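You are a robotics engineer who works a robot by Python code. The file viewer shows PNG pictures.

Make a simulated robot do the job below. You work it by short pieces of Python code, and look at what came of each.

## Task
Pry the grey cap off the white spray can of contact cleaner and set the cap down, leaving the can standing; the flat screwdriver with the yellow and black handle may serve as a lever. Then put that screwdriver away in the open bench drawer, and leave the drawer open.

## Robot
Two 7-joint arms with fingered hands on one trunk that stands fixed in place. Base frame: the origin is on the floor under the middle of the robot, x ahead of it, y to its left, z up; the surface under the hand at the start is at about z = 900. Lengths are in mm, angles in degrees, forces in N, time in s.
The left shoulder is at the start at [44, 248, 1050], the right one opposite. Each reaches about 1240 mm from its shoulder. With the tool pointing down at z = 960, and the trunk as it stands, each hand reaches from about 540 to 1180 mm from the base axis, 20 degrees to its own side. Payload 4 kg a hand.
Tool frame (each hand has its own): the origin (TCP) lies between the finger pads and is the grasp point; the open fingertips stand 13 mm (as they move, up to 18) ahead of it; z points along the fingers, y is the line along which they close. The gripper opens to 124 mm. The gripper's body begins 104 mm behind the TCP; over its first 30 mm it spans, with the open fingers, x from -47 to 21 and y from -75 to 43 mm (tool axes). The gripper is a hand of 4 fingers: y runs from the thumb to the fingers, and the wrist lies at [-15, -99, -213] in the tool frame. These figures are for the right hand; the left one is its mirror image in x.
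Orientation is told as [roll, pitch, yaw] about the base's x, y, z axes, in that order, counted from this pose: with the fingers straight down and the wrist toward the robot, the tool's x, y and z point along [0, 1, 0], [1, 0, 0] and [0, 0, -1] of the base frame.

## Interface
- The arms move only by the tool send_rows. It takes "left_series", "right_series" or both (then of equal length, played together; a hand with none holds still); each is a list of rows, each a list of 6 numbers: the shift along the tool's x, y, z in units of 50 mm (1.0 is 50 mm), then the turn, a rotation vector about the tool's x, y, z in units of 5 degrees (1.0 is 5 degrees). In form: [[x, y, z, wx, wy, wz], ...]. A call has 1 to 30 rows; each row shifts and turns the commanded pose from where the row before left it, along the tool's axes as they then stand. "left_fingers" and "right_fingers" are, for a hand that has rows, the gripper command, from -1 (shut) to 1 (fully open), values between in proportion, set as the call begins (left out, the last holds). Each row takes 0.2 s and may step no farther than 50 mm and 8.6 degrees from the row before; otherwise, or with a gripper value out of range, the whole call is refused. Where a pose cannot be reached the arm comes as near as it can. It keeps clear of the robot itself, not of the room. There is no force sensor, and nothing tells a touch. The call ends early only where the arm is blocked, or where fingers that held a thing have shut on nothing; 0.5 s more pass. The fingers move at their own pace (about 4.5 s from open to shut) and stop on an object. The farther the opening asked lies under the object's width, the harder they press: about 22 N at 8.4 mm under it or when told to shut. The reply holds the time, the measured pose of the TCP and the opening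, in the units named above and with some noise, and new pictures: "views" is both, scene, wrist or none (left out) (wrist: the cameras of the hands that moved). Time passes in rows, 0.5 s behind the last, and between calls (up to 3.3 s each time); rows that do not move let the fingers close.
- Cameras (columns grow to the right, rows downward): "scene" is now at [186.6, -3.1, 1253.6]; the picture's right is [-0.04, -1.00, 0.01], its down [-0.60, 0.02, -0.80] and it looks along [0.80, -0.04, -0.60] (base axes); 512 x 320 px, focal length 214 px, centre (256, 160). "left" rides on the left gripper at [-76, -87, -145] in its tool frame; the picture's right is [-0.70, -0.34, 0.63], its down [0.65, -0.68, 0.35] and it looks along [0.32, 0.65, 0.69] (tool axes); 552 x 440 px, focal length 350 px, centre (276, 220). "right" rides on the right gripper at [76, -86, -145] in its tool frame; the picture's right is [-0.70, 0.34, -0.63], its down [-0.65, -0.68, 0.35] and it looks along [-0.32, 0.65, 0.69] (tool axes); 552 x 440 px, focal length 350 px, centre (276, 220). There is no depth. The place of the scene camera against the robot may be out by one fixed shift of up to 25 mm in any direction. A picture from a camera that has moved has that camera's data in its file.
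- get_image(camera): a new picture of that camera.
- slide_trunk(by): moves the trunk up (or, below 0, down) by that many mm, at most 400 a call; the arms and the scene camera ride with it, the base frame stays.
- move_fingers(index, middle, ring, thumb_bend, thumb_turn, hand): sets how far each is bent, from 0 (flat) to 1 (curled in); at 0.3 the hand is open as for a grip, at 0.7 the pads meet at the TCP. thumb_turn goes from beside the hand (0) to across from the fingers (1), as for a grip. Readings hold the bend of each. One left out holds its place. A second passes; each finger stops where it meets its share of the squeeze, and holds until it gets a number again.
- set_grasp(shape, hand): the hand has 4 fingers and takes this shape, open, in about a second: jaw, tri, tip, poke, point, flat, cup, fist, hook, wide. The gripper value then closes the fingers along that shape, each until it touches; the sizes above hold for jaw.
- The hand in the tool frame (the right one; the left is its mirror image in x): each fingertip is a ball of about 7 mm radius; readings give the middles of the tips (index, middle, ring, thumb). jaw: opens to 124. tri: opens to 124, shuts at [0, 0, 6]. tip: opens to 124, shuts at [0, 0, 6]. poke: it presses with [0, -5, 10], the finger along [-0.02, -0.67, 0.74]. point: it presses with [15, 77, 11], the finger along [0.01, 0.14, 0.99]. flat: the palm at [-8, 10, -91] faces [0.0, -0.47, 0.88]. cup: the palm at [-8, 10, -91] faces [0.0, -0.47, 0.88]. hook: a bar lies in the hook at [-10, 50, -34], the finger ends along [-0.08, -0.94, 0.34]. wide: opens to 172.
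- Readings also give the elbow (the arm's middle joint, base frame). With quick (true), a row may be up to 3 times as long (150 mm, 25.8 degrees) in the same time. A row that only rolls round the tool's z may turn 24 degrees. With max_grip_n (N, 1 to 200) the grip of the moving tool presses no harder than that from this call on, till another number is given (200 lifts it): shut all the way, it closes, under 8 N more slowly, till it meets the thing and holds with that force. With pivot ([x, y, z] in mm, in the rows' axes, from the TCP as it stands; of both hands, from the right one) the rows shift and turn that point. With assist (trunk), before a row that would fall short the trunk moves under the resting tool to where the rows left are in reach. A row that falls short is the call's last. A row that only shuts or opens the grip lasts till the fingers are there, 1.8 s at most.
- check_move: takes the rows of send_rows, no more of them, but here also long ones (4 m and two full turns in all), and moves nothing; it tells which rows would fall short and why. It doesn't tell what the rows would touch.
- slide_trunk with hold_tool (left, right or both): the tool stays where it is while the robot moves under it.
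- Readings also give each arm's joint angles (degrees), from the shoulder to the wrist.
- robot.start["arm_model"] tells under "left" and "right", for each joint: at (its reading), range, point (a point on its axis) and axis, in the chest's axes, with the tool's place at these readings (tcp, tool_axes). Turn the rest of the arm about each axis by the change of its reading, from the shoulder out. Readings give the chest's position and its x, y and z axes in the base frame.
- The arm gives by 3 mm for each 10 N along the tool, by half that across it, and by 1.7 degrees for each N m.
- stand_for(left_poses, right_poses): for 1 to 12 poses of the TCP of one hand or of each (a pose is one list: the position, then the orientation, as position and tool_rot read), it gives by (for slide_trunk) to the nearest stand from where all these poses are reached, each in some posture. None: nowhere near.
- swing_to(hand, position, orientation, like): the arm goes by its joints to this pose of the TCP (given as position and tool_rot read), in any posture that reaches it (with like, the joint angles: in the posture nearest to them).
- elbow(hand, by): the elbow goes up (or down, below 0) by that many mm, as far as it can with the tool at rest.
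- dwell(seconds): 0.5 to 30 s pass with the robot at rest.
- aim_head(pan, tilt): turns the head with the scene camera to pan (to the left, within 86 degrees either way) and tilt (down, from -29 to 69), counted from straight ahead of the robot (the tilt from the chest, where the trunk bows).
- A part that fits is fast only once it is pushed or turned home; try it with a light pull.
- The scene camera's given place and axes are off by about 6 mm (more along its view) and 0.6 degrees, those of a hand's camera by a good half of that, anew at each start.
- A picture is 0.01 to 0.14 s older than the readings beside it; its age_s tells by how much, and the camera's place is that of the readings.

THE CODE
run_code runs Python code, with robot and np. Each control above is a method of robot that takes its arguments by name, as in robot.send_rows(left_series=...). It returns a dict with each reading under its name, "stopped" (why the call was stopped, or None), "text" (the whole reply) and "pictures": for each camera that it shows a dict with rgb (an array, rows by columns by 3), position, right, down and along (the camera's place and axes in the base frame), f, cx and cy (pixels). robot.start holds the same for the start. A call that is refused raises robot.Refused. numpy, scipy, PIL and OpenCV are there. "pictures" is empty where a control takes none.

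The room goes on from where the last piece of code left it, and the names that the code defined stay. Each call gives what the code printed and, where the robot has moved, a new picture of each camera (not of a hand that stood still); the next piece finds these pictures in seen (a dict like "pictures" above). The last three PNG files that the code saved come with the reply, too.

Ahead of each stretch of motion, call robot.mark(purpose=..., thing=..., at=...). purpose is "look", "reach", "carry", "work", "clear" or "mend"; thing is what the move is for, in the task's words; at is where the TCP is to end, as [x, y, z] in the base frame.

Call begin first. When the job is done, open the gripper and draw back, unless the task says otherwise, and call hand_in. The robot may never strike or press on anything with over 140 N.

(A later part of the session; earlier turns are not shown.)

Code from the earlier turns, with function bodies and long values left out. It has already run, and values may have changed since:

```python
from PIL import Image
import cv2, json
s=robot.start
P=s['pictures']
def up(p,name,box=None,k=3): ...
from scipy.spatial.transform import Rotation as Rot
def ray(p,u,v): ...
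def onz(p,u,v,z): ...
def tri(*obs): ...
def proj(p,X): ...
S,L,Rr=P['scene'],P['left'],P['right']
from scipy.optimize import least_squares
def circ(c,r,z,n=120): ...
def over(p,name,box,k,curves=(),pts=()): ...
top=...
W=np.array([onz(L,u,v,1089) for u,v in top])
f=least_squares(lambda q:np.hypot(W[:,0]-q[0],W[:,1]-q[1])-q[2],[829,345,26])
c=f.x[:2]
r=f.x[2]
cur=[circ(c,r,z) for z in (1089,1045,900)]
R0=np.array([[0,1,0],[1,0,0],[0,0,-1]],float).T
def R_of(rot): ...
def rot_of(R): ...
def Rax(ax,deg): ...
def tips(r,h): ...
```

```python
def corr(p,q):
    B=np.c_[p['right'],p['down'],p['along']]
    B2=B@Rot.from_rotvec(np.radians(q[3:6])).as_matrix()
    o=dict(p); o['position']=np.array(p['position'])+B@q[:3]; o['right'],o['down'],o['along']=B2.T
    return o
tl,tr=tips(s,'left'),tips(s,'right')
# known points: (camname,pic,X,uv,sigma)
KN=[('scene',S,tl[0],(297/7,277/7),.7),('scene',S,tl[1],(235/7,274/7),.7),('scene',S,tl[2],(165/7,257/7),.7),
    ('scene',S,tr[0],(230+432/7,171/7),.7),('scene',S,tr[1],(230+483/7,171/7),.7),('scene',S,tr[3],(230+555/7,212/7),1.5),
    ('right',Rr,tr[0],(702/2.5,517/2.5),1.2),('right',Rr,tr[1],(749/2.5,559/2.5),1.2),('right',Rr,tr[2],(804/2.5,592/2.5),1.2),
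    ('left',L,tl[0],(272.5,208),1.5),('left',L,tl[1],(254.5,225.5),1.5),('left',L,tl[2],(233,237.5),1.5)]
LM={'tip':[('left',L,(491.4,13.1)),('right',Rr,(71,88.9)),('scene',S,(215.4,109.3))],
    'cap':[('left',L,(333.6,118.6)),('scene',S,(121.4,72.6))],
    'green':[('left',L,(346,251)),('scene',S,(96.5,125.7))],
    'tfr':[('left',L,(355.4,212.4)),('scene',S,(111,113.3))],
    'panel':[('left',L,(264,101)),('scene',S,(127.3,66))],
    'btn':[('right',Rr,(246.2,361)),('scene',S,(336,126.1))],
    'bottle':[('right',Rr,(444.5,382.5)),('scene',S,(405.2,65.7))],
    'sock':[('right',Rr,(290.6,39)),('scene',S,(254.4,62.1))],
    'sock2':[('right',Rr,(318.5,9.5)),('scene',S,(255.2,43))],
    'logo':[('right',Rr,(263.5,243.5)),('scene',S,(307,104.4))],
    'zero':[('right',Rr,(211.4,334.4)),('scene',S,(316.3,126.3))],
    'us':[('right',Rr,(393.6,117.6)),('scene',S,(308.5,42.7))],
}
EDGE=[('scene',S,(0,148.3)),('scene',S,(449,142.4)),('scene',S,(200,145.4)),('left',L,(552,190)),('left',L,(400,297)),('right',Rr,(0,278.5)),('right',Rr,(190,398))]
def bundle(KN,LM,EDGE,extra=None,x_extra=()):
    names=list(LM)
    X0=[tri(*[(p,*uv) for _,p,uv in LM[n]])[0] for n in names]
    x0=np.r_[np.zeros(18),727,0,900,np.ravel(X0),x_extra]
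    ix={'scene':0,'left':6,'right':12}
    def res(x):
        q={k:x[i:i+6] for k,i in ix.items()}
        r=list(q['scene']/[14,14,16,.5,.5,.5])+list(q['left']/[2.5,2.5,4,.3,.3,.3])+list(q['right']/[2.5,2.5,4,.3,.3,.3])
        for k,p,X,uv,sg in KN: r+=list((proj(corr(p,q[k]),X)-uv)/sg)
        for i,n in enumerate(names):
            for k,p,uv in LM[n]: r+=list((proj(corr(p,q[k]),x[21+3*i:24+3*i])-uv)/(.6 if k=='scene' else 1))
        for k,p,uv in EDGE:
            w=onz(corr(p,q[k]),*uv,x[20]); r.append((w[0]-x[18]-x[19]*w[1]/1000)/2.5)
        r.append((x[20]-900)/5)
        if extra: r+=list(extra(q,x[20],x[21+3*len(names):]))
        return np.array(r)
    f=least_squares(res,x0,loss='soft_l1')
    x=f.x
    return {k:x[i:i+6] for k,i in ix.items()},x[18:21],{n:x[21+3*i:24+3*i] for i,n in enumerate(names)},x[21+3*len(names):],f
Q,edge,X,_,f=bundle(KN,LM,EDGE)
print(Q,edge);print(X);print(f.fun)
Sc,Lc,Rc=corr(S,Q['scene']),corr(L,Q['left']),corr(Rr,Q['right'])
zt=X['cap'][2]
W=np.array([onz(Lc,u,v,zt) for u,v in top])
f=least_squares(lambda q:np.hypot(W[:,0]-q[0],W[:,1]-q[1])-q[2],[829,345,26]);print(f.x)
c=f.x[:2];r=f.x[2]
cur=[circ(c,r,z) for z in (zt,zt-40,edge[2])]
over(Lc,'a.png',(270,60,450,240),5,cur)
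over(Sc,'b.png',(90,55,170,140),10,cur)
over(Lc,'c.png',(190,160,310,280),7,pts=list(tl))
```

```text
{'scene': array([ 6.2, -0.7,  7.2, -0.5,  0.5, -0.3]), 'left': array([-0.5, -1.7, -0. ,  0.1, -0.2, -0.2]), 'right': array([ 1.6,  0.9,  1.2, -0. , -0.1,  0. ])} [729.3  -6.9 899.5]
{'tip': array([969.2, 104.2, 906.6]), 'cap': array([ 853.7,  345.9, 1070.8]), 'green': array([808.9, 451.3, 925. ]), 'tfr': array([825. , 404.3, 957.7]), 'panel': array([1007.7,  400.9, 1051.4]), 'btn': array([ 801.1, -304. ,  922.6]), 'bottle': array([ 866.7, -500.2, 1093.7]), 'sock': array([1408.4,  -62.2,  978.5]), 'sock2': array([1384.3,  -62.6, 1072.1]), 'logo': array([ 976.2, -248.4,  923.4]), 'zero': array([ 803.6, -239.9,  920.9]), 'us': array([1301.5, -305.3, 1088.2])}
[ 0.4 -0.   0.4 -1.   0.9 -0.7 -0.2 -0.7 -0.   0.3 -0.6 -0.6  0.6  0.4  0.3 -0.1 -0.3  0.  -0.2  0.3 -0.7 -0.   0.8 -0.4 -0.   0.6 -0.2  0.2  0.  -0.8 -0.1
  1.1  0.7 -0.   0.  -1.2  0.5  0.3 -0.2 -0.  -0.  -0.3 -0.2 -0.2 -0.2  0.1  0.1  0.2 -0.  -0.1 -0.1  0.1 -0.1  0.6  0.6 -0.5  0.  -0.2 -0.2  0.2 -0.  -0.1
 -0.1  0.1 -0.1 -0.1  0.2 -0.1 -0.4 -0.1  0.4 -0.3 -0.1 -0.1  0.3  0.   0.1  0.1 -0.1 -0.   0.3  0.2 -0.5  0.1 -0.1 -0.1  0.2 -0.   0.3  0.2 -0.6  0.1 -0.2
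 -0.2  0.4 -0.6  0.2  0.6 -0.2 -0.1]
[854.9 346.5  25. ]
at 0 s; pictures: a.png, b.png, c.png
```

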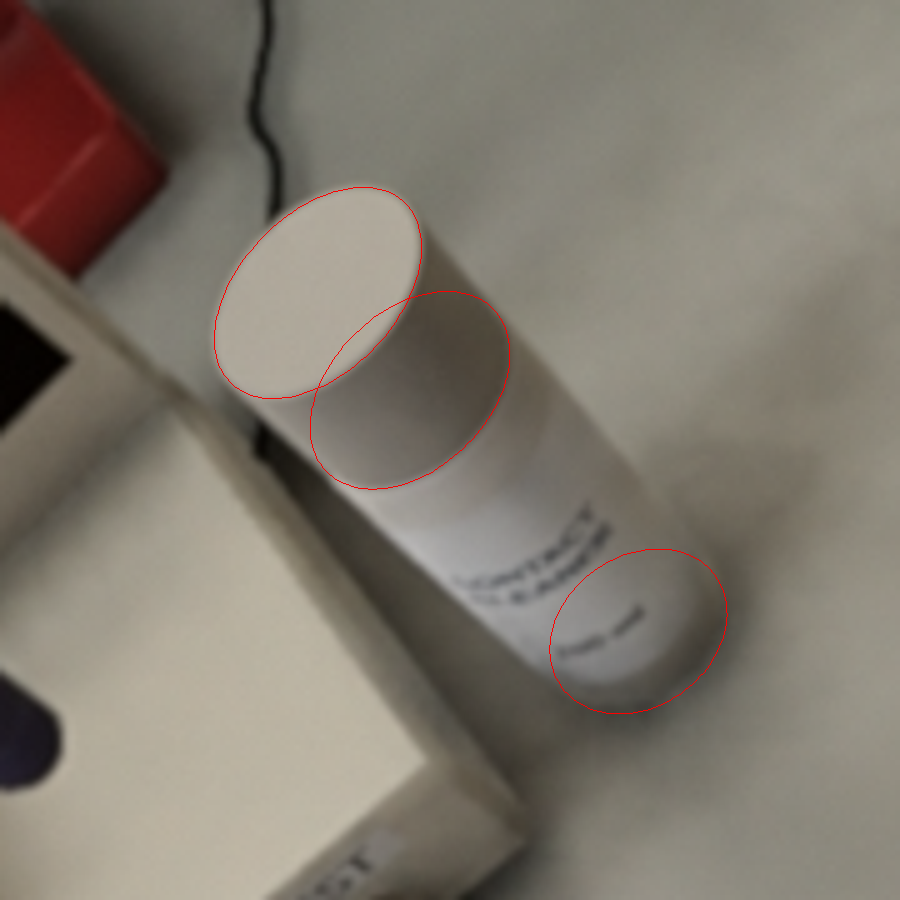

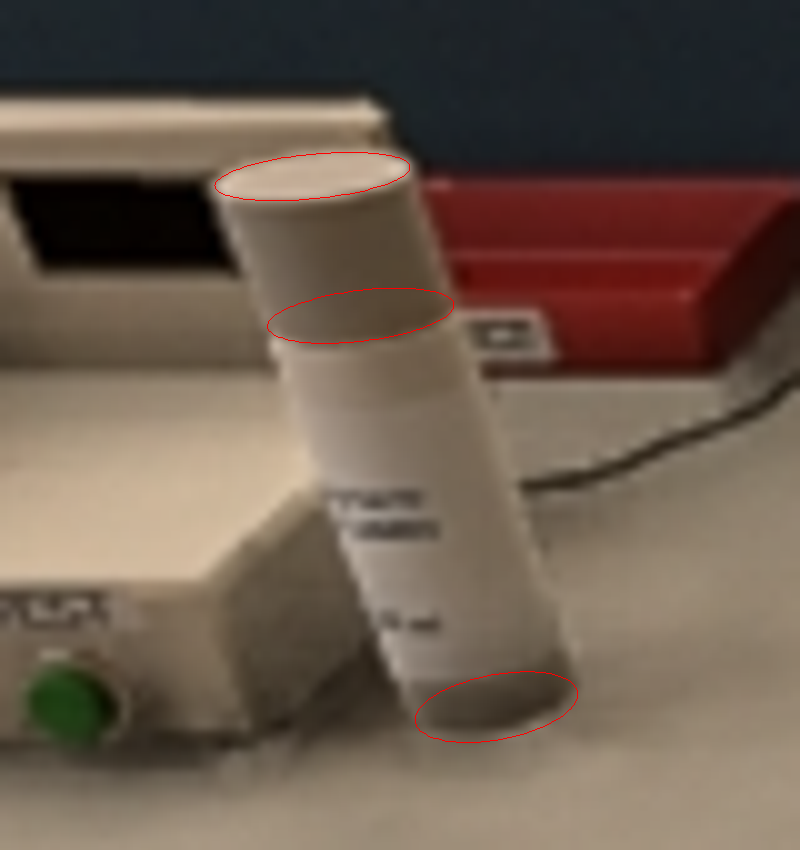

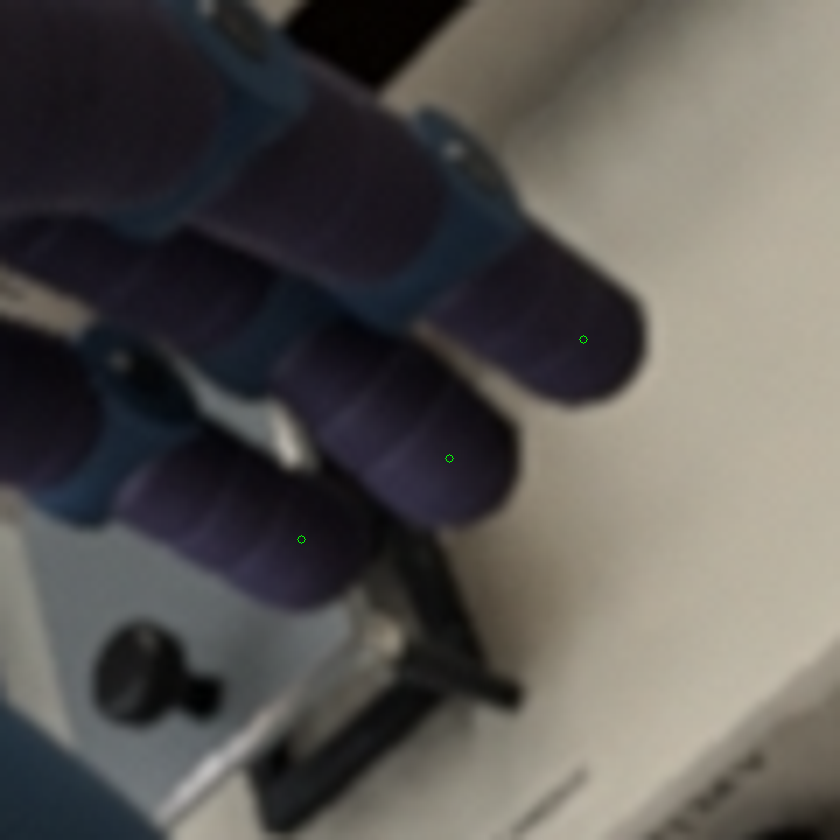

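```python
from scipy.interpolate import CubicSpline, PchipInterpolator
from scipy.spatial.transform import Slerp, RotationSpline
CMD={h:(np.array(s[h+'_position'],float),R_of(s[h+'_tool_rot'])) for h in('left','right')}
last=s
def dense(h,wps,start=None):
    p0,Ra=start or CMD[h]
    ps=[p0]+[np.array(w[0],float) for w in wps]
    Rs=[Ra]+[(w[1] if np.ndim(w[1])==2 else R_of(w[1])) for w in wps]
    d=[max(np.linalg.norm(ps[i+1]-ps[i])/50,np.degrees(Rot.from_matrix(Rs[i].T@Rs[i+1]).magnitude())/8.6,1e-3) for i in range(len(wps))]
    t=np.r_[0,np.cumsum(d)]; tt=np.linspace(0,t[-1],600)
    Pp=PchipInterpolator(t,np.array(ps))(tt); RR=Slerp(t,Rot.from_matrix(Rs))(tt)
    dl=np.maximum(np.linalg.norm(np.diff(Pp,axis=0),axis=1)/50,np.degrees((RR[:-1].inv()*RR[1:]).magnitude())/8.6)+1e-9
    return Pp,RR,np.r_[0,np.cumsum(dl)]
def ease(n,a=.25):
    u=(np.arange(n)+.5)/n; v=np.minimum(1,np.minimum(u,1-u)/a*0.85+.15); return np.cumsum(v)/v.sum()
def sample(D,n):
    Pp,RR,l=D; e=np.clip(ease(n)*l[-1],0,l[-1])
    return list(zip(np.c_[[np.interp(e,l,Pp[:,i]) for i in range(3)]].T,Slerp(l,RR)(e).as_matrix()))
def to_rows(h,poses,start=None):
    p,R=start or CMD[h]; rows=[]
    for p2,R2 in poses:
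        rows.append([float(v) for v in np.r_[R.T@(p2-p)/50,np.degrees(Rot.from_matrix(R.T@R2).as_rotvec())/5]]); p,R=p2,R2
    return rows
def plan(left=None,right=None,speed=.85,n=None):
    D={h:dense(h,w) for h,w in(('left',left),('right',right)) if w}
    if n is None: n=max(2,int(np.ceil(max(d[2][-1] for d in D.values())*1.28/speed)))
    return {h:sample(d,n) for h,d in D.items()}
def check(pl):
    r=robot.check_move(**{h+'_series':to_rows(h,v) for h,v in pl.items()}); print({h:len(v) for h,v in pl.items()},r['text']); return r
def show(r,hs=('left','right')):
    print('t',r['clock'],'stopped',r['stopped'])
    for h in hs:
        print(h,r[h+'_position'],r[h+'_tool_rot'],'w',r[h+'_gripper_width'],'err',np.array(r[h+'_position'])-CMD[h][0],np.degrees(Rot.from_matrix(R_of(r[h+'_tool_rot'])@CMD[h][1].T).as_rotvec()))
        print('   bend',r[h+'_bend'],'tips',r[h+'_fingertips'],'q',r[h+'_joint angles'],'elbow',r[h+'_elbow'])
def run(pl,**kw):
    global last
    r=robot.send_rows(**{h+'_series':to_rows(h,v) for h,v in pl.items()},**kw)
    for h,v in pl.items(): CMD[h]=v[-1]
    last=r; show(r)
    if r['stopped']: print(r['text'])
    return r
can=np.array([854.5,346.3])
for yaw in (0,-15,-30):
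    Rg=R_of([78,0,yaw]); g=np.r_[can,990]-2*Rg[:,2]
    pl=plan(right=[(g-170*Rg[:,2]+[0,0,25],[68,0,yaw]),(g-80*Rg[:,2],Rg),(g,Rg)],left=[([*can,1120],[0,0,0]),([*can,1055],[0,0,0])])
    check(pl)
print('cable',[onz(Sc,u,v,901) for u,v in((143,104),(169,94),(205,77))])
print('sd',onz(Sc,200.4,133.2,915),onz(Sc,207,121,912))
```

```text
{'left': 18, 'right': 18} every row is in reach
left fingertips at the last pose, as now bent (base frame): [[923.0, 338.0, 1052.0], [923.0, 355.0, 1052.0], [924.0, 372.0, 1057.0], [785.0, 346.0, 1056.0]]
right fingertips at the last pose, as now bent (base frame): [[924.0, 350.0, 999.0], [924.0, 346.0, 982.0], [925.0, 338.0, 967.0], [786.0, 345.0, 992.0]]
{'left': 18, 'right': 18} every row is in reach
left fingertips at the last pose, as now bent (base frame): [[923.0, 338.0, 1052.0], [923.0, 355.0, 1052.0], [924.0, 372.0, 1057.0], [785.0, 346.0, 1056.0]]
right fingertips at the last pose, as now bent (base frame): [[923.0, 332.0, 999.0], [922.0, 329.0, 982.0], [921.0, 320.0, 967.0], [788.0, 363.0, 992.0]]
{'left': 19, 'right': 19} every row is in reach
left fingertips at the last pose, as now bent (base frame): [[924.0, 338.0, 1052.0], [924.0, 355.0, 1052.0], [925.0, 372.0, 1057.0], [786.0, 346.0, 1056.0]]
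right fingertips at the last pose, as now bent (base frame): [[917.0, 315.0, 999.0], [915.0, 312.0, 982.0], [912.0, 304.0, 967.0], [794.0, 379.0, 992.0]]
cable [array([1035.1,  401.2,  901. ]), array([1147.9,  329.1,  901. ]), array([1407.1,  207.2,  901. ])]
sd [774.1 129.  915. ] [861.8 121.2 912. ]
at 0 s; pictures: scene
```

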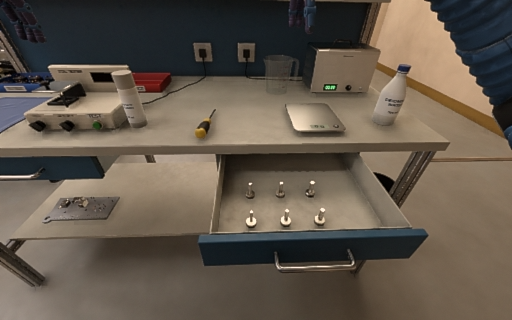

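```python
Rg=R_of([78,0,-5]); g=np.r_[can,988]-2*Rg[:,2]
pre=g-70*Rg[:,2]
robot.mark(purpose='reach',thing='white spray can and its grey cap',at=[float(v) for v in g])
pl=plan(right=[(g-190*Rg[:,2]+[-10,0,30],[64,0,-4]),(pre,Rg)],left=[([800,355,1150],[0,0,0]),([can[0],can[1]-4.5,1112],[0,0,0])],speed=.75)
r=run(pl,left_fingers=0.5,right_fingers=0.55)
```

```text
t 4.0 stopped stopped in row 14 (right hand): the arm was blocked; the commanded pose is now the measured one
left [796.7, 355.0, 1151.5] [-0.1, 0.3, -0.1] w 92.6 err [-57.8  13.2  39.5] [-0.1  0.3 -0.1]
   bend [0.4, 0.4, 0.4, 0.4, 0.99] tips [[-8.3, 54.1, 5.6], [9.5, 54.0, 5.2], [25.1, 54.7, -0.4], [0.0, -54.7, 4.4]] q [97.8, 47.6, -48.9, 94.5, 65.5, -101.4, 35.1] elbow [415.2, 614.4, 1062.5]
right [824.5, 139.5, 1067.3] [60.1, -0.2, -3.8] w 96.4 err [ -23.9 -136.6   64.3] [-17.9   1.2   1.2]
   bend [0.39, 0.39, 0.39, 0.39, 0.99] tips [[8.1, 54.3, 5.6], [-8.8, 54.7, 4.7], [-25.1, 55.9, -1.0], [-0.2, -56.1, 3.2]] q [82.2, 22.7, -53.5, 99.8, 52.0, -58.5, 94.0] elbow [520.3, -422.3, 926.6]
clock: 4.0
left_position: [796.7, 355.0, 1151.5]
left_tool_rot: [-0.1, 0.3, -0.1]
left_gripper_width: 92.6
left_shape: jaw
left_bend: [0.4, 0.4, 0.4, 0.4, 0.99]
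left_fingertips: [[-8.3, 54.1, 5.6], [9.5, 54.0, 5.2], [25.1, 54.7, -0.4], [0.0, -54.7, 4.4]]
left_joint angles: [97.8, 47.6, -48.9, 94.5, 65.5, -101.4, 35.1]
left_elbow: [415.2, 614.4, 1062.5]
right_position: [824.5, 139.5, 1067.3]
right_tool_rot: [60.1, -0.2, -3.8]
right_gripper_width: 96.4
right_shape: jaw
right_bend: [0.39, 0.39, 0.39, 0.39, 0.99]
right_fingertips: [[8.1, 54.3, 5.6], [-8.8, 54.7, 4.7], [-25.1, 55.9, -1.0], [-0.2, -56.1, 3.2]]
right_joint angles: [82.2, 22.7, -53.5, 99.8, 52.0, -58.5, 94.0]
right_elbow: [520.3, -422.3, 926.6]
left joints allow a turn about the tool's z of: [130.0, -130.0]
right joints allow a turn about the tool's z of: [110.0, -50.0]
trunk travel left (down, up): [-215.0, 262.0]
chest position: [10.9, 1.6, 1055.2]
chest axes: [[0.9853, -0.0001, -0.1707], [-0.0002, 1.0, -0.0017], [0.1707, 0.0017, 0.9853]]
head pan, tilt: [-2.5, 26.8]
stopped in row 14 (right hand): the arm was blocked; the commanded pose is now the measured one
at 4 s; pictures: scene, right, left
```

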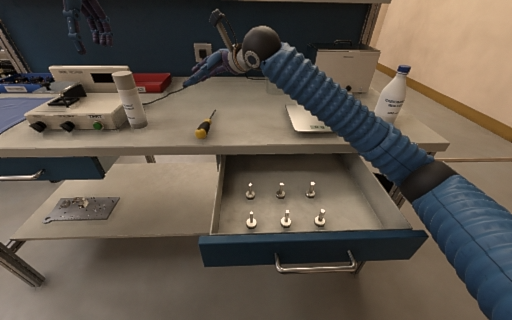

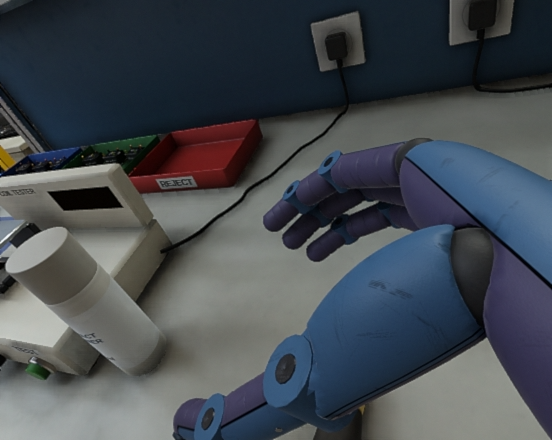

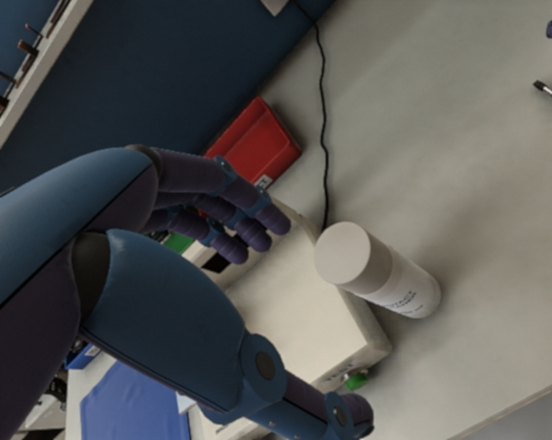

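```python
def sync(r,hs=('left','right')):
    for h in hs: CMD[h]=(np.array(r[h+'_position'],float),R_of(r[h+'_tool_rot']))
sync(r)
P1=dict(seen); r1=r
a=np.asarray(S['rgb']).astype(int);b=np.asarray(seen['scene']['rgb']).astype(int)
Image.fromarray(np.clip(np.abs(a-b)*4,0,255).astype('uint8')).resize((1536,960)).save('a.png')
up(seen['scene'],'b.png',k=3)
over(corr(seen['right'],Q['right']),'c.png',(0,210,190,400),5,cur)
for i,(p,R) in enumerate(pl['right']): print(i+1,p,rot_of(R))
for z in (850,865):
  print(z,[onz(Sc,u,v,z) for u,v in((199,235),(423,229),(428,235),(411,227),(210,233),(360,153),(221,155))])
print(seen['scene']['position'],seen['scene']['along'])
```

```text
1 [ 721.3 -124.1 1202.9] [ 1.5  0.  -0.1]
2 [ 727.3 -113.4 1197. ] [ 4.1 -0.  -0.2]
3 [ 735.7  -97.8 1188.5] [ 7.9 -0.2 -0.5]
4 [ 746.2  -77.  1177.4] [12.8 -0.3 -0.8]
5 [ 758.5  -50.9 1163.6] [18.9 -0.4 -1.1]
6 [ 770.1  -24.1 1149.6] [25.  -0.5 -1.5]
7 [ 781.     3.3 1135.6] [31.1 -0.5 -1.9]
8 [ 791.3   31.1 1121.4] [37.1 -0.5 -2.3]
9 [ 800.8   59.4 1107.2] [43.2 -0.5 -2.7]
10 [ 809.6   88.2 1092.9] [49.3 -0.4 -3.1]
11 [ 817.7  117.3 1078.4] [55.4 -0.3 -3.5]
12 [ 825.2  146.8 1064. ] [61.5 -0.1 -3.9]
13 [ 832.1  177.5 1049.1] [66.3 -0.  -4.2]
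14 [ 838.2  209.  1034.1] [70.1 -0.  -4.4]
15 [ 842.5  234.7 1022.1] [73.2 -0.  -4.7]
16 [ 845.4  254.5 1012.9] [75.5 -0.  -4.8]
17 [ 847.3  268.3 1006.6] [77.1 -0.  -4.9]
18 [ 848.4  276.1 1003. ] [78.  0. -5.]
850 [array([461.2,  90.9, 850. ]), array([ 460. , -398.3,  850. ]), array([ 445. , -399.1,  850. ]), array([ 466. , -374.6,  850. ]), array([465.3,  68.5, 850. ]), array([ 750.8, -384.4,  850. ]), array([748.4,  69.1, 850. ])]
865 [array([451.1,  87.1, 865. ]), array([ 450. , -383.7,  865. ]), array([ 435.5, -384.5,  865. ]), array([ 455.7, -361. ,  865. ]), array([455. ,  65.5, 865. ]), array([ 729.8, -370.4,  865. ]), array([727.6,  66.2, 865. ])]
[ 186.6   -2.7 1254.9] [ 0.8 -0.  -0.6]
at 4 s; pictures: a.png, b.png, c.png
```

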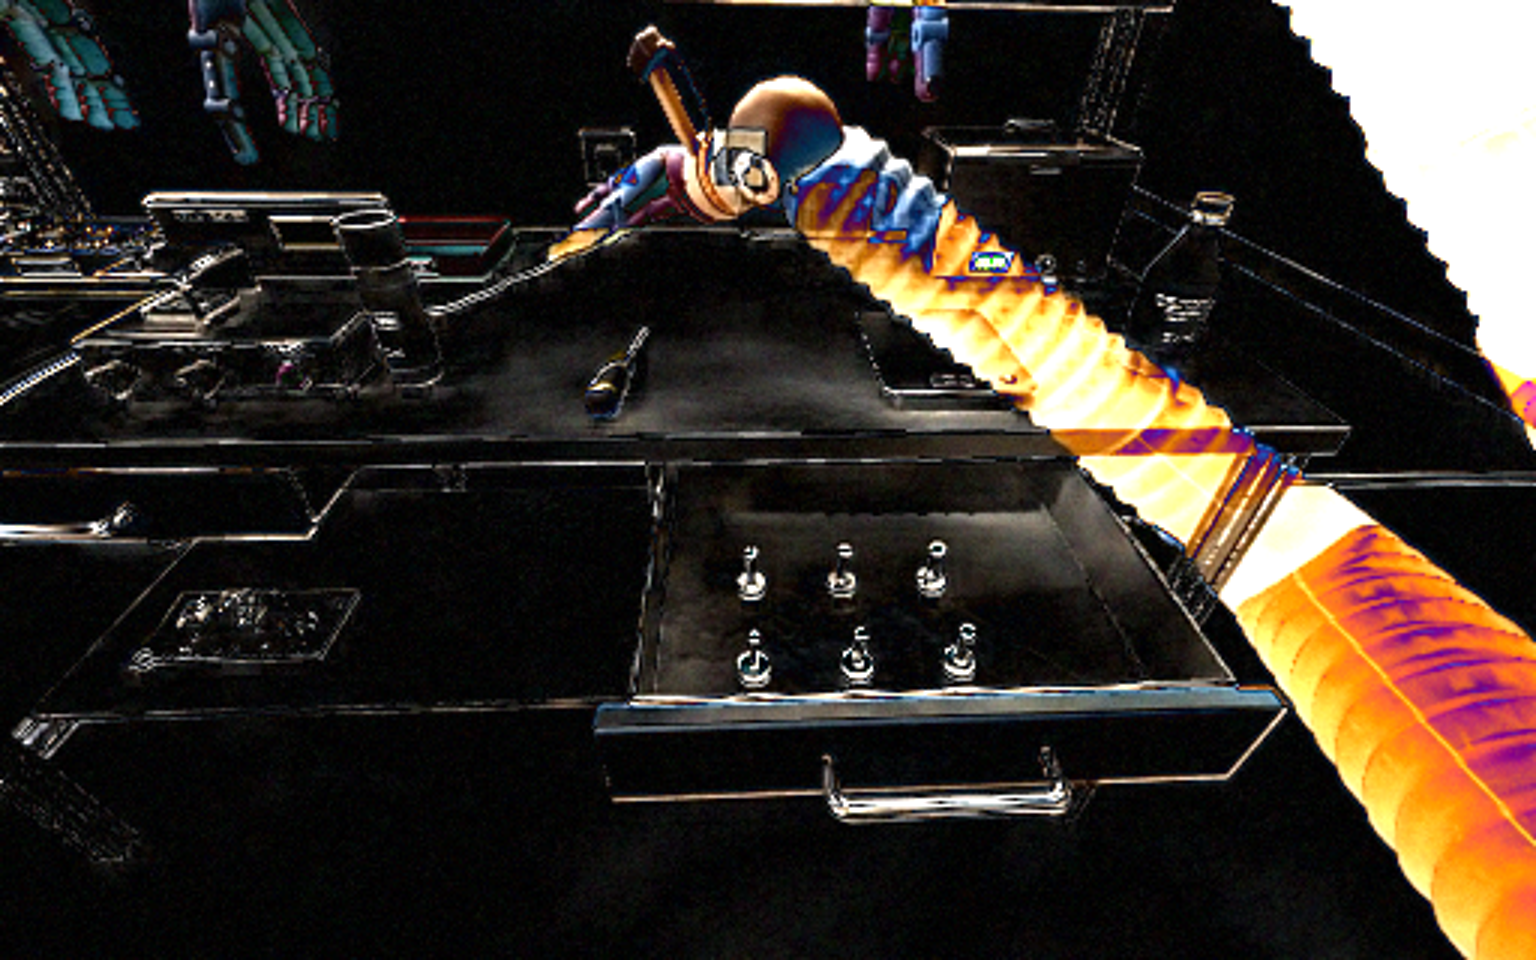

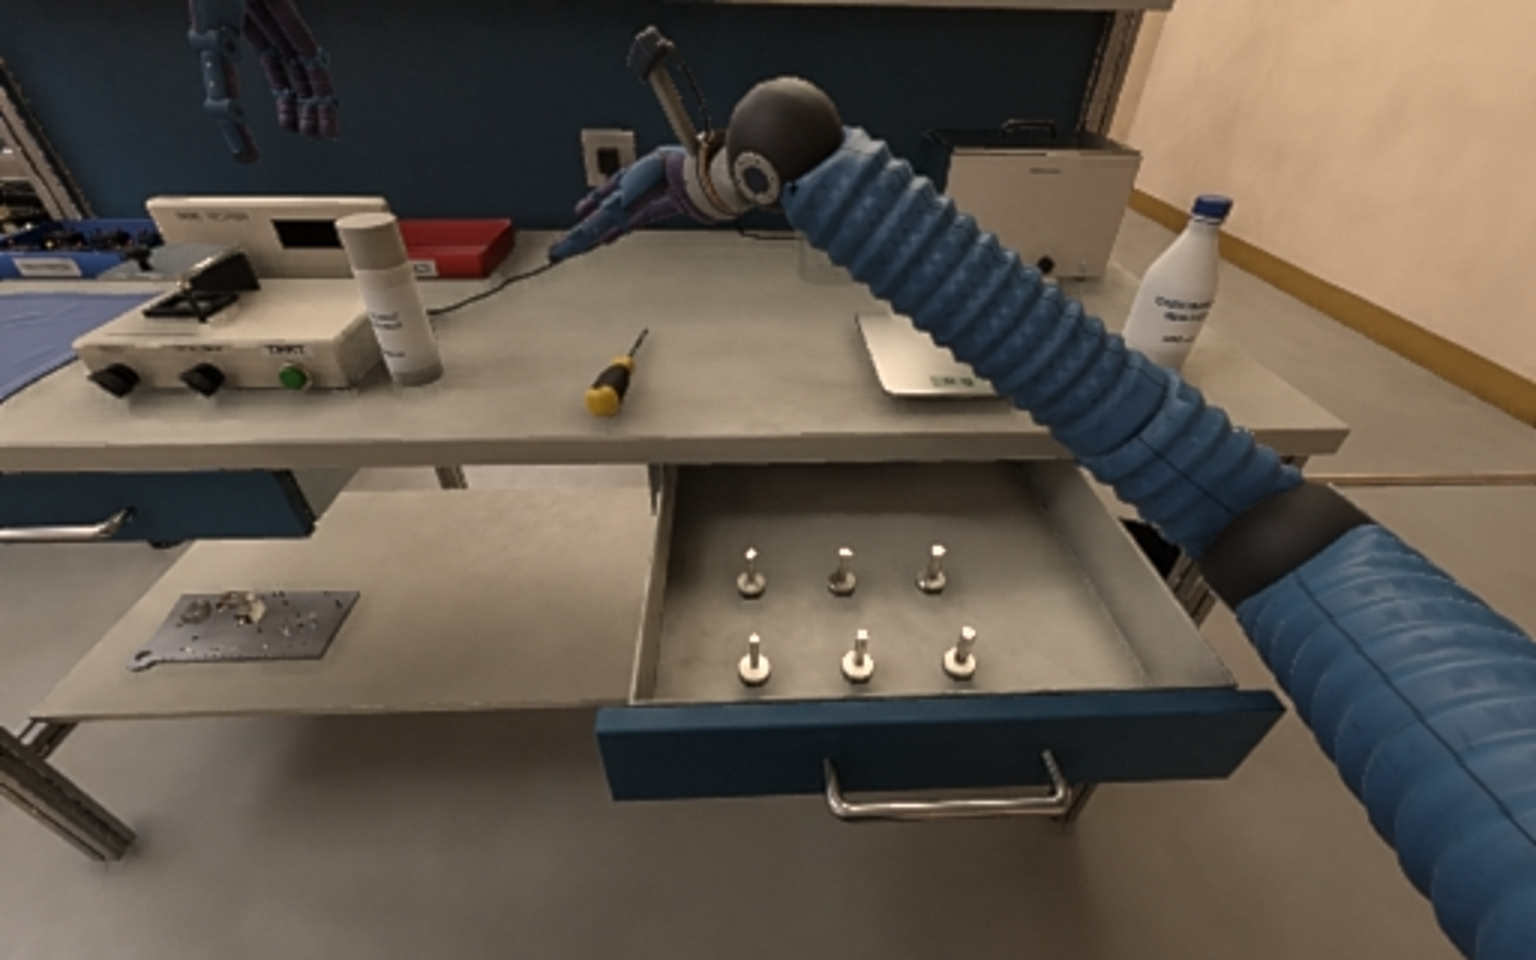

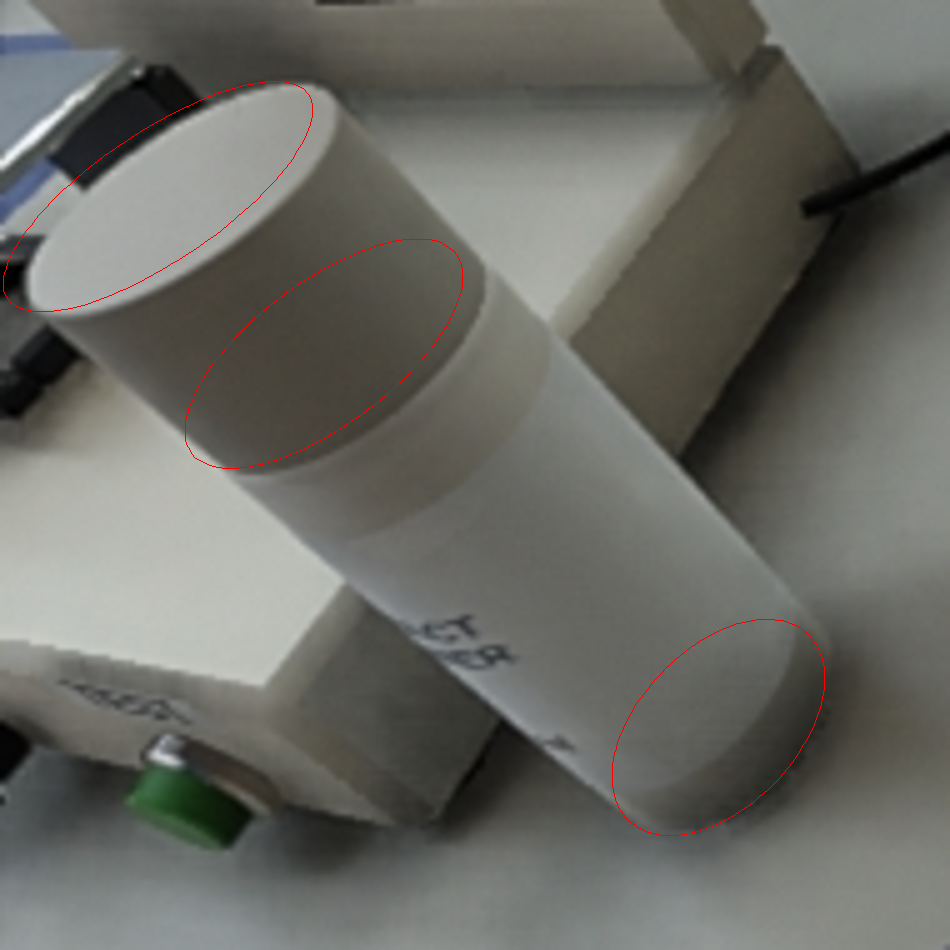

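```python
AM=s['arm_model']
def fk(h,q,rd,dz=0):
    m=AM[h]; C=np.array(rd['chest axes']); 
    C=C.T if False else C
    Cm=np.array(C).T if abs((np.array(s['chest axes']).T@np.array(m['tcp'])+s['chest position'])[2]-s[h+'_position'][2])<10 else np.array(C)
    R=Cm.copy(); t=np.array(rd['chest position'],float)+[0,0,dz]; pts=[];axs=[]
    for i in range(7):
        p=np.array(m['point'][i]);a=np.array(m['axis'][i]); pts.append(R@p+t);axs.append(R@a)
        Ri=Rax(a,q[i]-m['at'][i]); t=t+R@(p-Ri@p); R=R@Ri
    return R@np.array(m['tcp'])+t,R@np.array(m['tool_axes']).T,np.array(pts),np.array(axs)
def ik(h,q,p,Rt,rd,dz=0,ez=None):
    q=np.array(q,float); rg=np.array(AM[h]['range'])
    for it in range(60):
        x,R,pts,axs=fk(h,q,rd,dz)
        e=np.r_[(p-x)/300,Rot.from_matrix(Rt@R.T).as_rotvec()]
        J=np.r_[np.cross(axs,x-pts).T/300,axs.T]
        if ez is not None:
            je=np.cross(axs,pts[3]-pts)[:,2]/300; je[3:]=0; J=np.r_[J,[je]]; e=np.r_[e,(ez-pts[3,2])/300]
        if np.linalg.norm(e)<2e-4: break
        dq=J.T@np.linalg.solve(J@J.T+1e-4*np.eye(len(e)),e)
        dq*=min(1,.1/np.abs(dq).max())
        q=np.clip(q+np.degrees(dq),rg[:,0]-1,rg[:,1]+1)
    return q,pts,np.linalg.norm(e)*300
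def sim(h,poses,q,rd,dz=0,every=3):
    for i,(p,R) in enumerate(poses):
        q,pts,e=ik(h,q,p,R,rd,dz)
        if i%every==every-1 or i==len(poses)-1: print('  ',i+1,p,'q',q,'elb',pts[3],'wr',pts[5],round(e,1))
    return q
sim('right',pl['right'],s['right_joint angles'],s)
p2=plan(right=[(pre,Rg),(g,Rg)])
for dz,ez in((0,1100),(0,1150),(100,1130)):
    q,pts,e=ik('right',r1['right_joint angles'],*CMD['right'],r1,dz,ez);print(dz,ez,q,e)
    sim('right',p2['right'],q,r1,dz)
over(corr(P1['left'],Q['left']),'a.png',(290,190,470,340),6,cur)
```

```text
3 [ 735.7  -97.8 1188.5] q [ 101.4   30.2  -50.4  100.8   65.3 -107.5   60.4] elb [ 506.4 -486.6 1088.1] wr [ 635.7 -141.1 1397.4] 0.0
   6 [ 770.1  -24.1 1149.6] q [ 93.3  26.9 -47.  100.5  62.3 -95.2  69.8] elb [ 519.7 -460.3 1023.2] wr [ 666.7 -125.  1335.7] 0.0
   9 [ 800.8   59.4 1107.2] q [ 84.1  22.2 -44.5 100.3  56.2 -80.4  79. ] elb [ 524.1 -422.2  944.1] wr [ 693.2  -92.6 1251.5] 0.0
   12 [ 825.2  146.8 1064. ] q [ 74.4  15.7 -43.1  98.6  47.  -64.2  87.2] elb [ 514.5 -365.9  858.5] wr [ 713.2  -40.5 1152.5] 0.0
   15 [ 842.5  234.7 1022.1] q [ 67.9   7.6 -43.6  93.4  37.3 -51.4  92.3] elb [ 499.4 -292.9  800.2] wr [ 726.8   35.  1069.5] 0.0
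   18 [ 848.4  276.1 1003. ] q [ 65.2   3.4 -43.7  90.   32.8 -45.5  94.1] elb [ 488.6 -254.8  778. ] wr [ 731.2   73.9 1032.7] 0.0
0 1100 [105.2  30.2 -85.2  98.8  58.8 -38.2 111.7] 0.0003793342971598369
   3 [ 840.4  218.4 1023.7] q [ 94.6  22.9 -80.3  94.6  40.3 -33.5 125.3] elb [ 536.2 -417.2 1014.6] wr [ 725.3   20.7 1080. ] 0.0
   6 [853.3 328.7 990.9] q [ 86.   10.7 -75.   85.   25.4 -31.3 132.4] elb [ 549.8 -309.8  938.9] wr [ 736.1  126.5 1020.6] 0.0
   7 [854.3 344.4 988.4] q [ 85.8   9.  -75.   83.4  24.8 -31.2 132.5] elb [ 551.1 -294.4  937.3] wr [ 737.2  142.1 1018.1] 0.0
0 1150 [112.1  30.2 -94.3  98.8  59.2 -32.7 117.4] 0.046048362165079744
   3 [ 840.4  218.4 1023.7] q [ 99.4  23.4 -86.6  94.6  38.4 -30.4 132.3] elb [ 536.2 -421.1 1052. ] wr [ 725.3   20.7 1080. ] 0.0
   6 [853.3 328.7 990.9] q [ 89.5  11.5 -79.8  85.   23.4 -29.7 139.3] elb [ 554.5 -316.1  967.3] wr [ 736.1  126.5 1020.6] 0.0
   7 [854.3 344.4 988.4] q [ 89.3   9.8 -79.8  83.4  22.9 -29.7 139.4] elb [ 556.  -300.7  965.4] wr [ 737.2  142.1 1018.1] 0.0
100 1130 [ 96.6  30.6 -85.1 100.2  48.1 -36.  115.1] 0.0006578508149365547
   3 [ 840.4  218.4 1023.7] q [ 85.   22.6 -78.6  94.1  31.2 -31.2 125.5] elb [ 524.5 -414.4 1034. ] wr [ 725.3   20.7 1080. ] 0.0
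   6 [853.3 328.7 990.9] q [ 76.5   9.8 -72.7  83.1  17.9 -27.8 130.5] elb [ 525.7 -301.9  957.9] wr [ 736.1  126.5 1020.6] 0.0
   7 [854.3 344.4 988.4] q [ 76.4   8.1 -72.7  81.4  17.2 -27.7 130.5] elb [ 526.6 -286.3  956.3] wr [ 737.2  142.1 1018.1] 0.0
at 4 s; pictures: a.png
```

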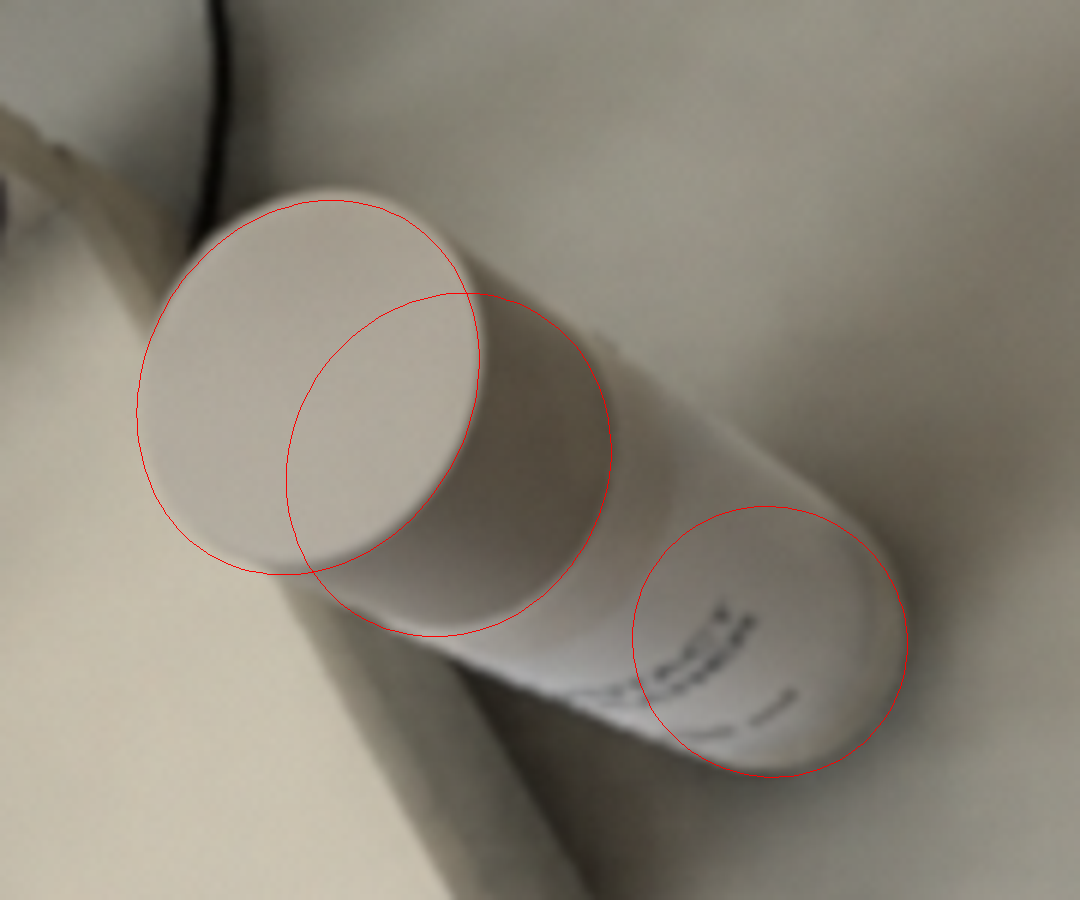

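```python
L1,R1,S1=P1['left'],P1['right'],P1['scene']
LM['cap']+=[('left',L1,(341.3,253)),('right',R1,(36.8,249.6))]
LM['tfr']+=[('right',R1,(54,348.5))]
LM['green']+=[('right',R1,(37,372))]
Q,edge,X,_,f=bundle(KN,LM,EDGE);print(Q,edge,X['cap'],X['tip'],np.abs(f.fun).max())
robot.mark(purpose='mend',thing='lift the right elbow clear of the open drawer',at=[float(v) for v in CMD['right'][0]])
r=robot.slide_trunk(by=130,hold_tool='both'); show(r)
r=robot.elbow(hand='right',by=float(1180-r['right_elbow'][2])); show(r); last=r
```

```text
{'scene': array([ 6.5, -1.5,  7. , -0.6,  0.4, -0.4]), 'left': array([-0.9, -2. , -0.3,  0. , -0.1, -0.2]), 'right': array([ 1.6,  0.8,  0.4, -0. , -0.1,  0.1])} [728.8  -7.7 899.5] [ 855.6  345.8 1068.8] [968.3 104.5 907.4] 1.3259167604868813
t 6.6 stopped None
left [798.1, 355.1, 1150.3] [-0.1, 0.4, -0.1] w 92.6 err [ 1.4  0.1 -1.2] [ 0.   0.1 -0. ]
   bend [0.4, 0.4, 0.4, 0.4, 0.99] tips [[-8.3, 54.1, 5.6], [9.5, 54.0, 5.2], [25.1, 54.7, -0.4], [0.0, -54.7, 4.4]] q [81.7, 51.3, -53.3, 98.4, 62.2, -90.4, 37.6] elbow [364.7, 635.0, 1143.0]
right [826.0, 139.8, 1066.7] [60.1, -0.1, -3.8] w 96.4 err [ 1.5  0.3 -0.6] [ 0.   0.1 -0. ]
   bend [0.39, 0.39, 0.39, 0.39, 0.99] tips [[8.1, 54.3, 5.6], [-8.8, 54.7, 4.7], [-25.1, 55.9, -1.0], [-0.2, -56.1, 3.2]] q [67.8, 24.1, -58.5, 97.2, 46.8, -48.1, 92.6] elbow [471.1, -433.1, 998.8]
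t 8.4 stopped None
left [798.6, 355.9, 1150.4] [-0.1, 0.4, -0.2] w 92.6 err [ 1.9  0.9 -1.1] [ 0.   0.1 -0.1]
   bend [0.4, 0.4, 0.4, 0.4, 0.99] tips [[-8.3, 54.1, 5.6], [9.5, 54.0, 5.2], [25.1, 54.7, -0.4], [0.0, -54.7, 4.4]] q [81.5, 51.4, -53.4, 98.5, 62.1, -90.2, 37.6] elbow [363.6, 637.5, 1142.9]
right [825.7, 139.6, 1066.7] [60.1, -0.1, -3.8] w 96.4 err [ 1.2  0.1 -0.6] [ 0.   0.1 -0. ]
   bend [0.39, 0.39, 0.39, 0.39, 0.99] tips [[8.1, 54.3, 5.6], [-8.8, 54.7, 4.7], [-25.1, 55.9, -1.0], [-0.2, -56.1, 3.2]] q [91.1, 30.0, -90.6, 97.2, 45.9, -30.7, 118.1] elbow [486.3, -476.0, 1175.4]
at 8 s; pictures: scene
```

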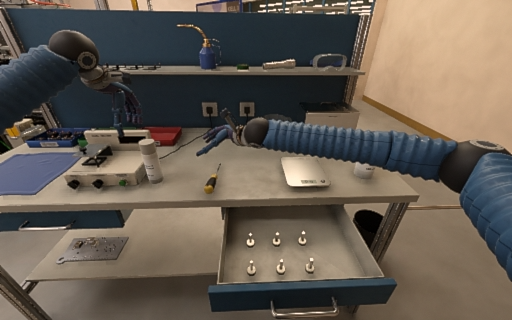

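```python
S2=seen['scene']; r2=r
can=np.array([855.8,345.7])
g=np.r_[can,988]-2*Rg[:,2]; pre=g-60*Rg[:,2]
robot.mark(purpose='reach',thing='white spray can and its grey cap',at=[float(v) for v in g])
pl=plan(right=[(pre,Rg)],left=[([can[0]-10,can[1]-2,1125],[0,0,0]),([can[0],can[1]-4.5,1100],[0,0,0])],speed=.65)
r=run(pl)
```

```text
t 10.9 stopped None
left [856.8, 340.9, 1102.4] [-0.3, 0.1, -0.1] w 92.6 err [ 1.  -0.3  2.4] [-0.3  0.1 -0.1]
   bend [0.4, 0.4, 0.4, 0.4, 0.99] tips [[-8.3, 54.1, 5.6], [9.5, 54.0, 5.2], [25.1, 54.7, -0.4], [0.0, -54.7, 4.4]] q [79.6, 46.7, -55.1, 91.5, 58.1, -85.4, 35.6] elbow [390.1, 603.6, 1122.8]
right [850.0, 284.0, 1005.1] [77.8, -0.1, -5.0] w 96.4 err [-0.5 -1.3  4.2] [-0.2 -0.1 -0. ]
   bend [0.39, 0.39, 0.39, 0.39, 0.99] tips [[8.1, 54.3, 5.6], [-8.8, 54.7, 4.7], [-25.1, 55.9, -1.0], [-0.2, -56.1, 3.2]] q [69.9, 14.2, -74.4, 83.9, 18.8, -24.0, 131.1] elbow [496.3, -341.1, 997.1]
at 11 s; pictures: scene, right, left
```

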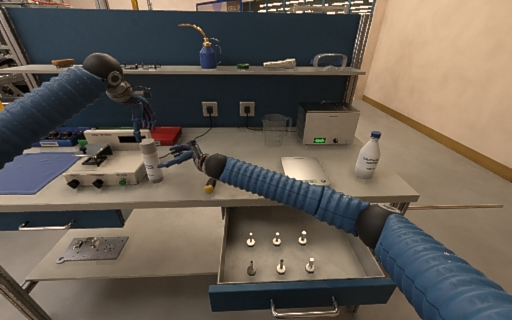

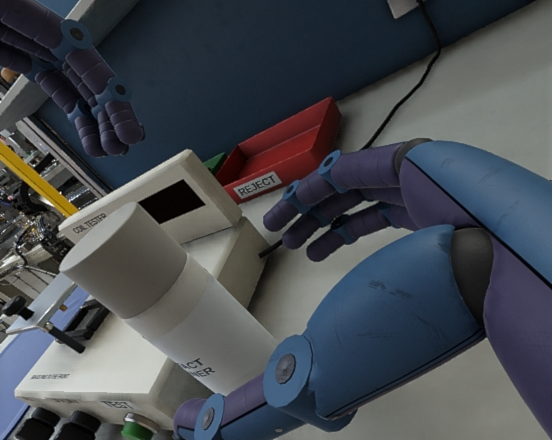

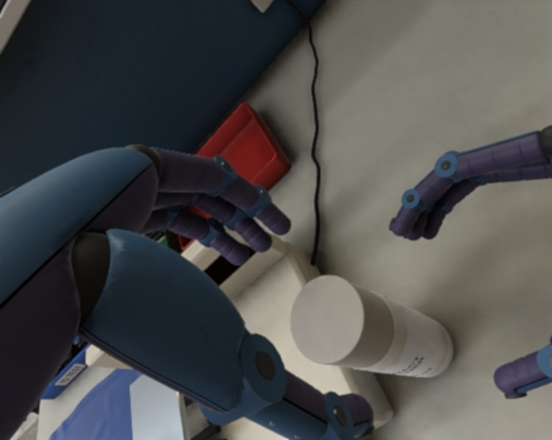

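```python
P3=dict(seen); r3=r
cur=[circ(can,25,z) for z in (1069,1029)]+[circ(can,26,900)]
over(corr(seen['left'],Q['left']),'a.png',(270,170,552,420),4,cur,pts=list(tips(r,'right'))+list(tips(r,'left')))
over(corr(seen['right'],Q['right']),'b.png',(40,100,340,440),3.5,cur,pts=list(tips(r,'right'))+list(tips(r,'left')))
up(seen['right'],'c.png',(50,190,230,360),6)
print(tri((corr(seen['left'],Q['left']),326.5,320),(corr(seen['right'],Q['right']),98,237)))
```

```text
(array([ 854. ,  345.5, 1070.1]), [1.0, 1.0])
at 11 s; pictures: a.png, b.png, c.png
```

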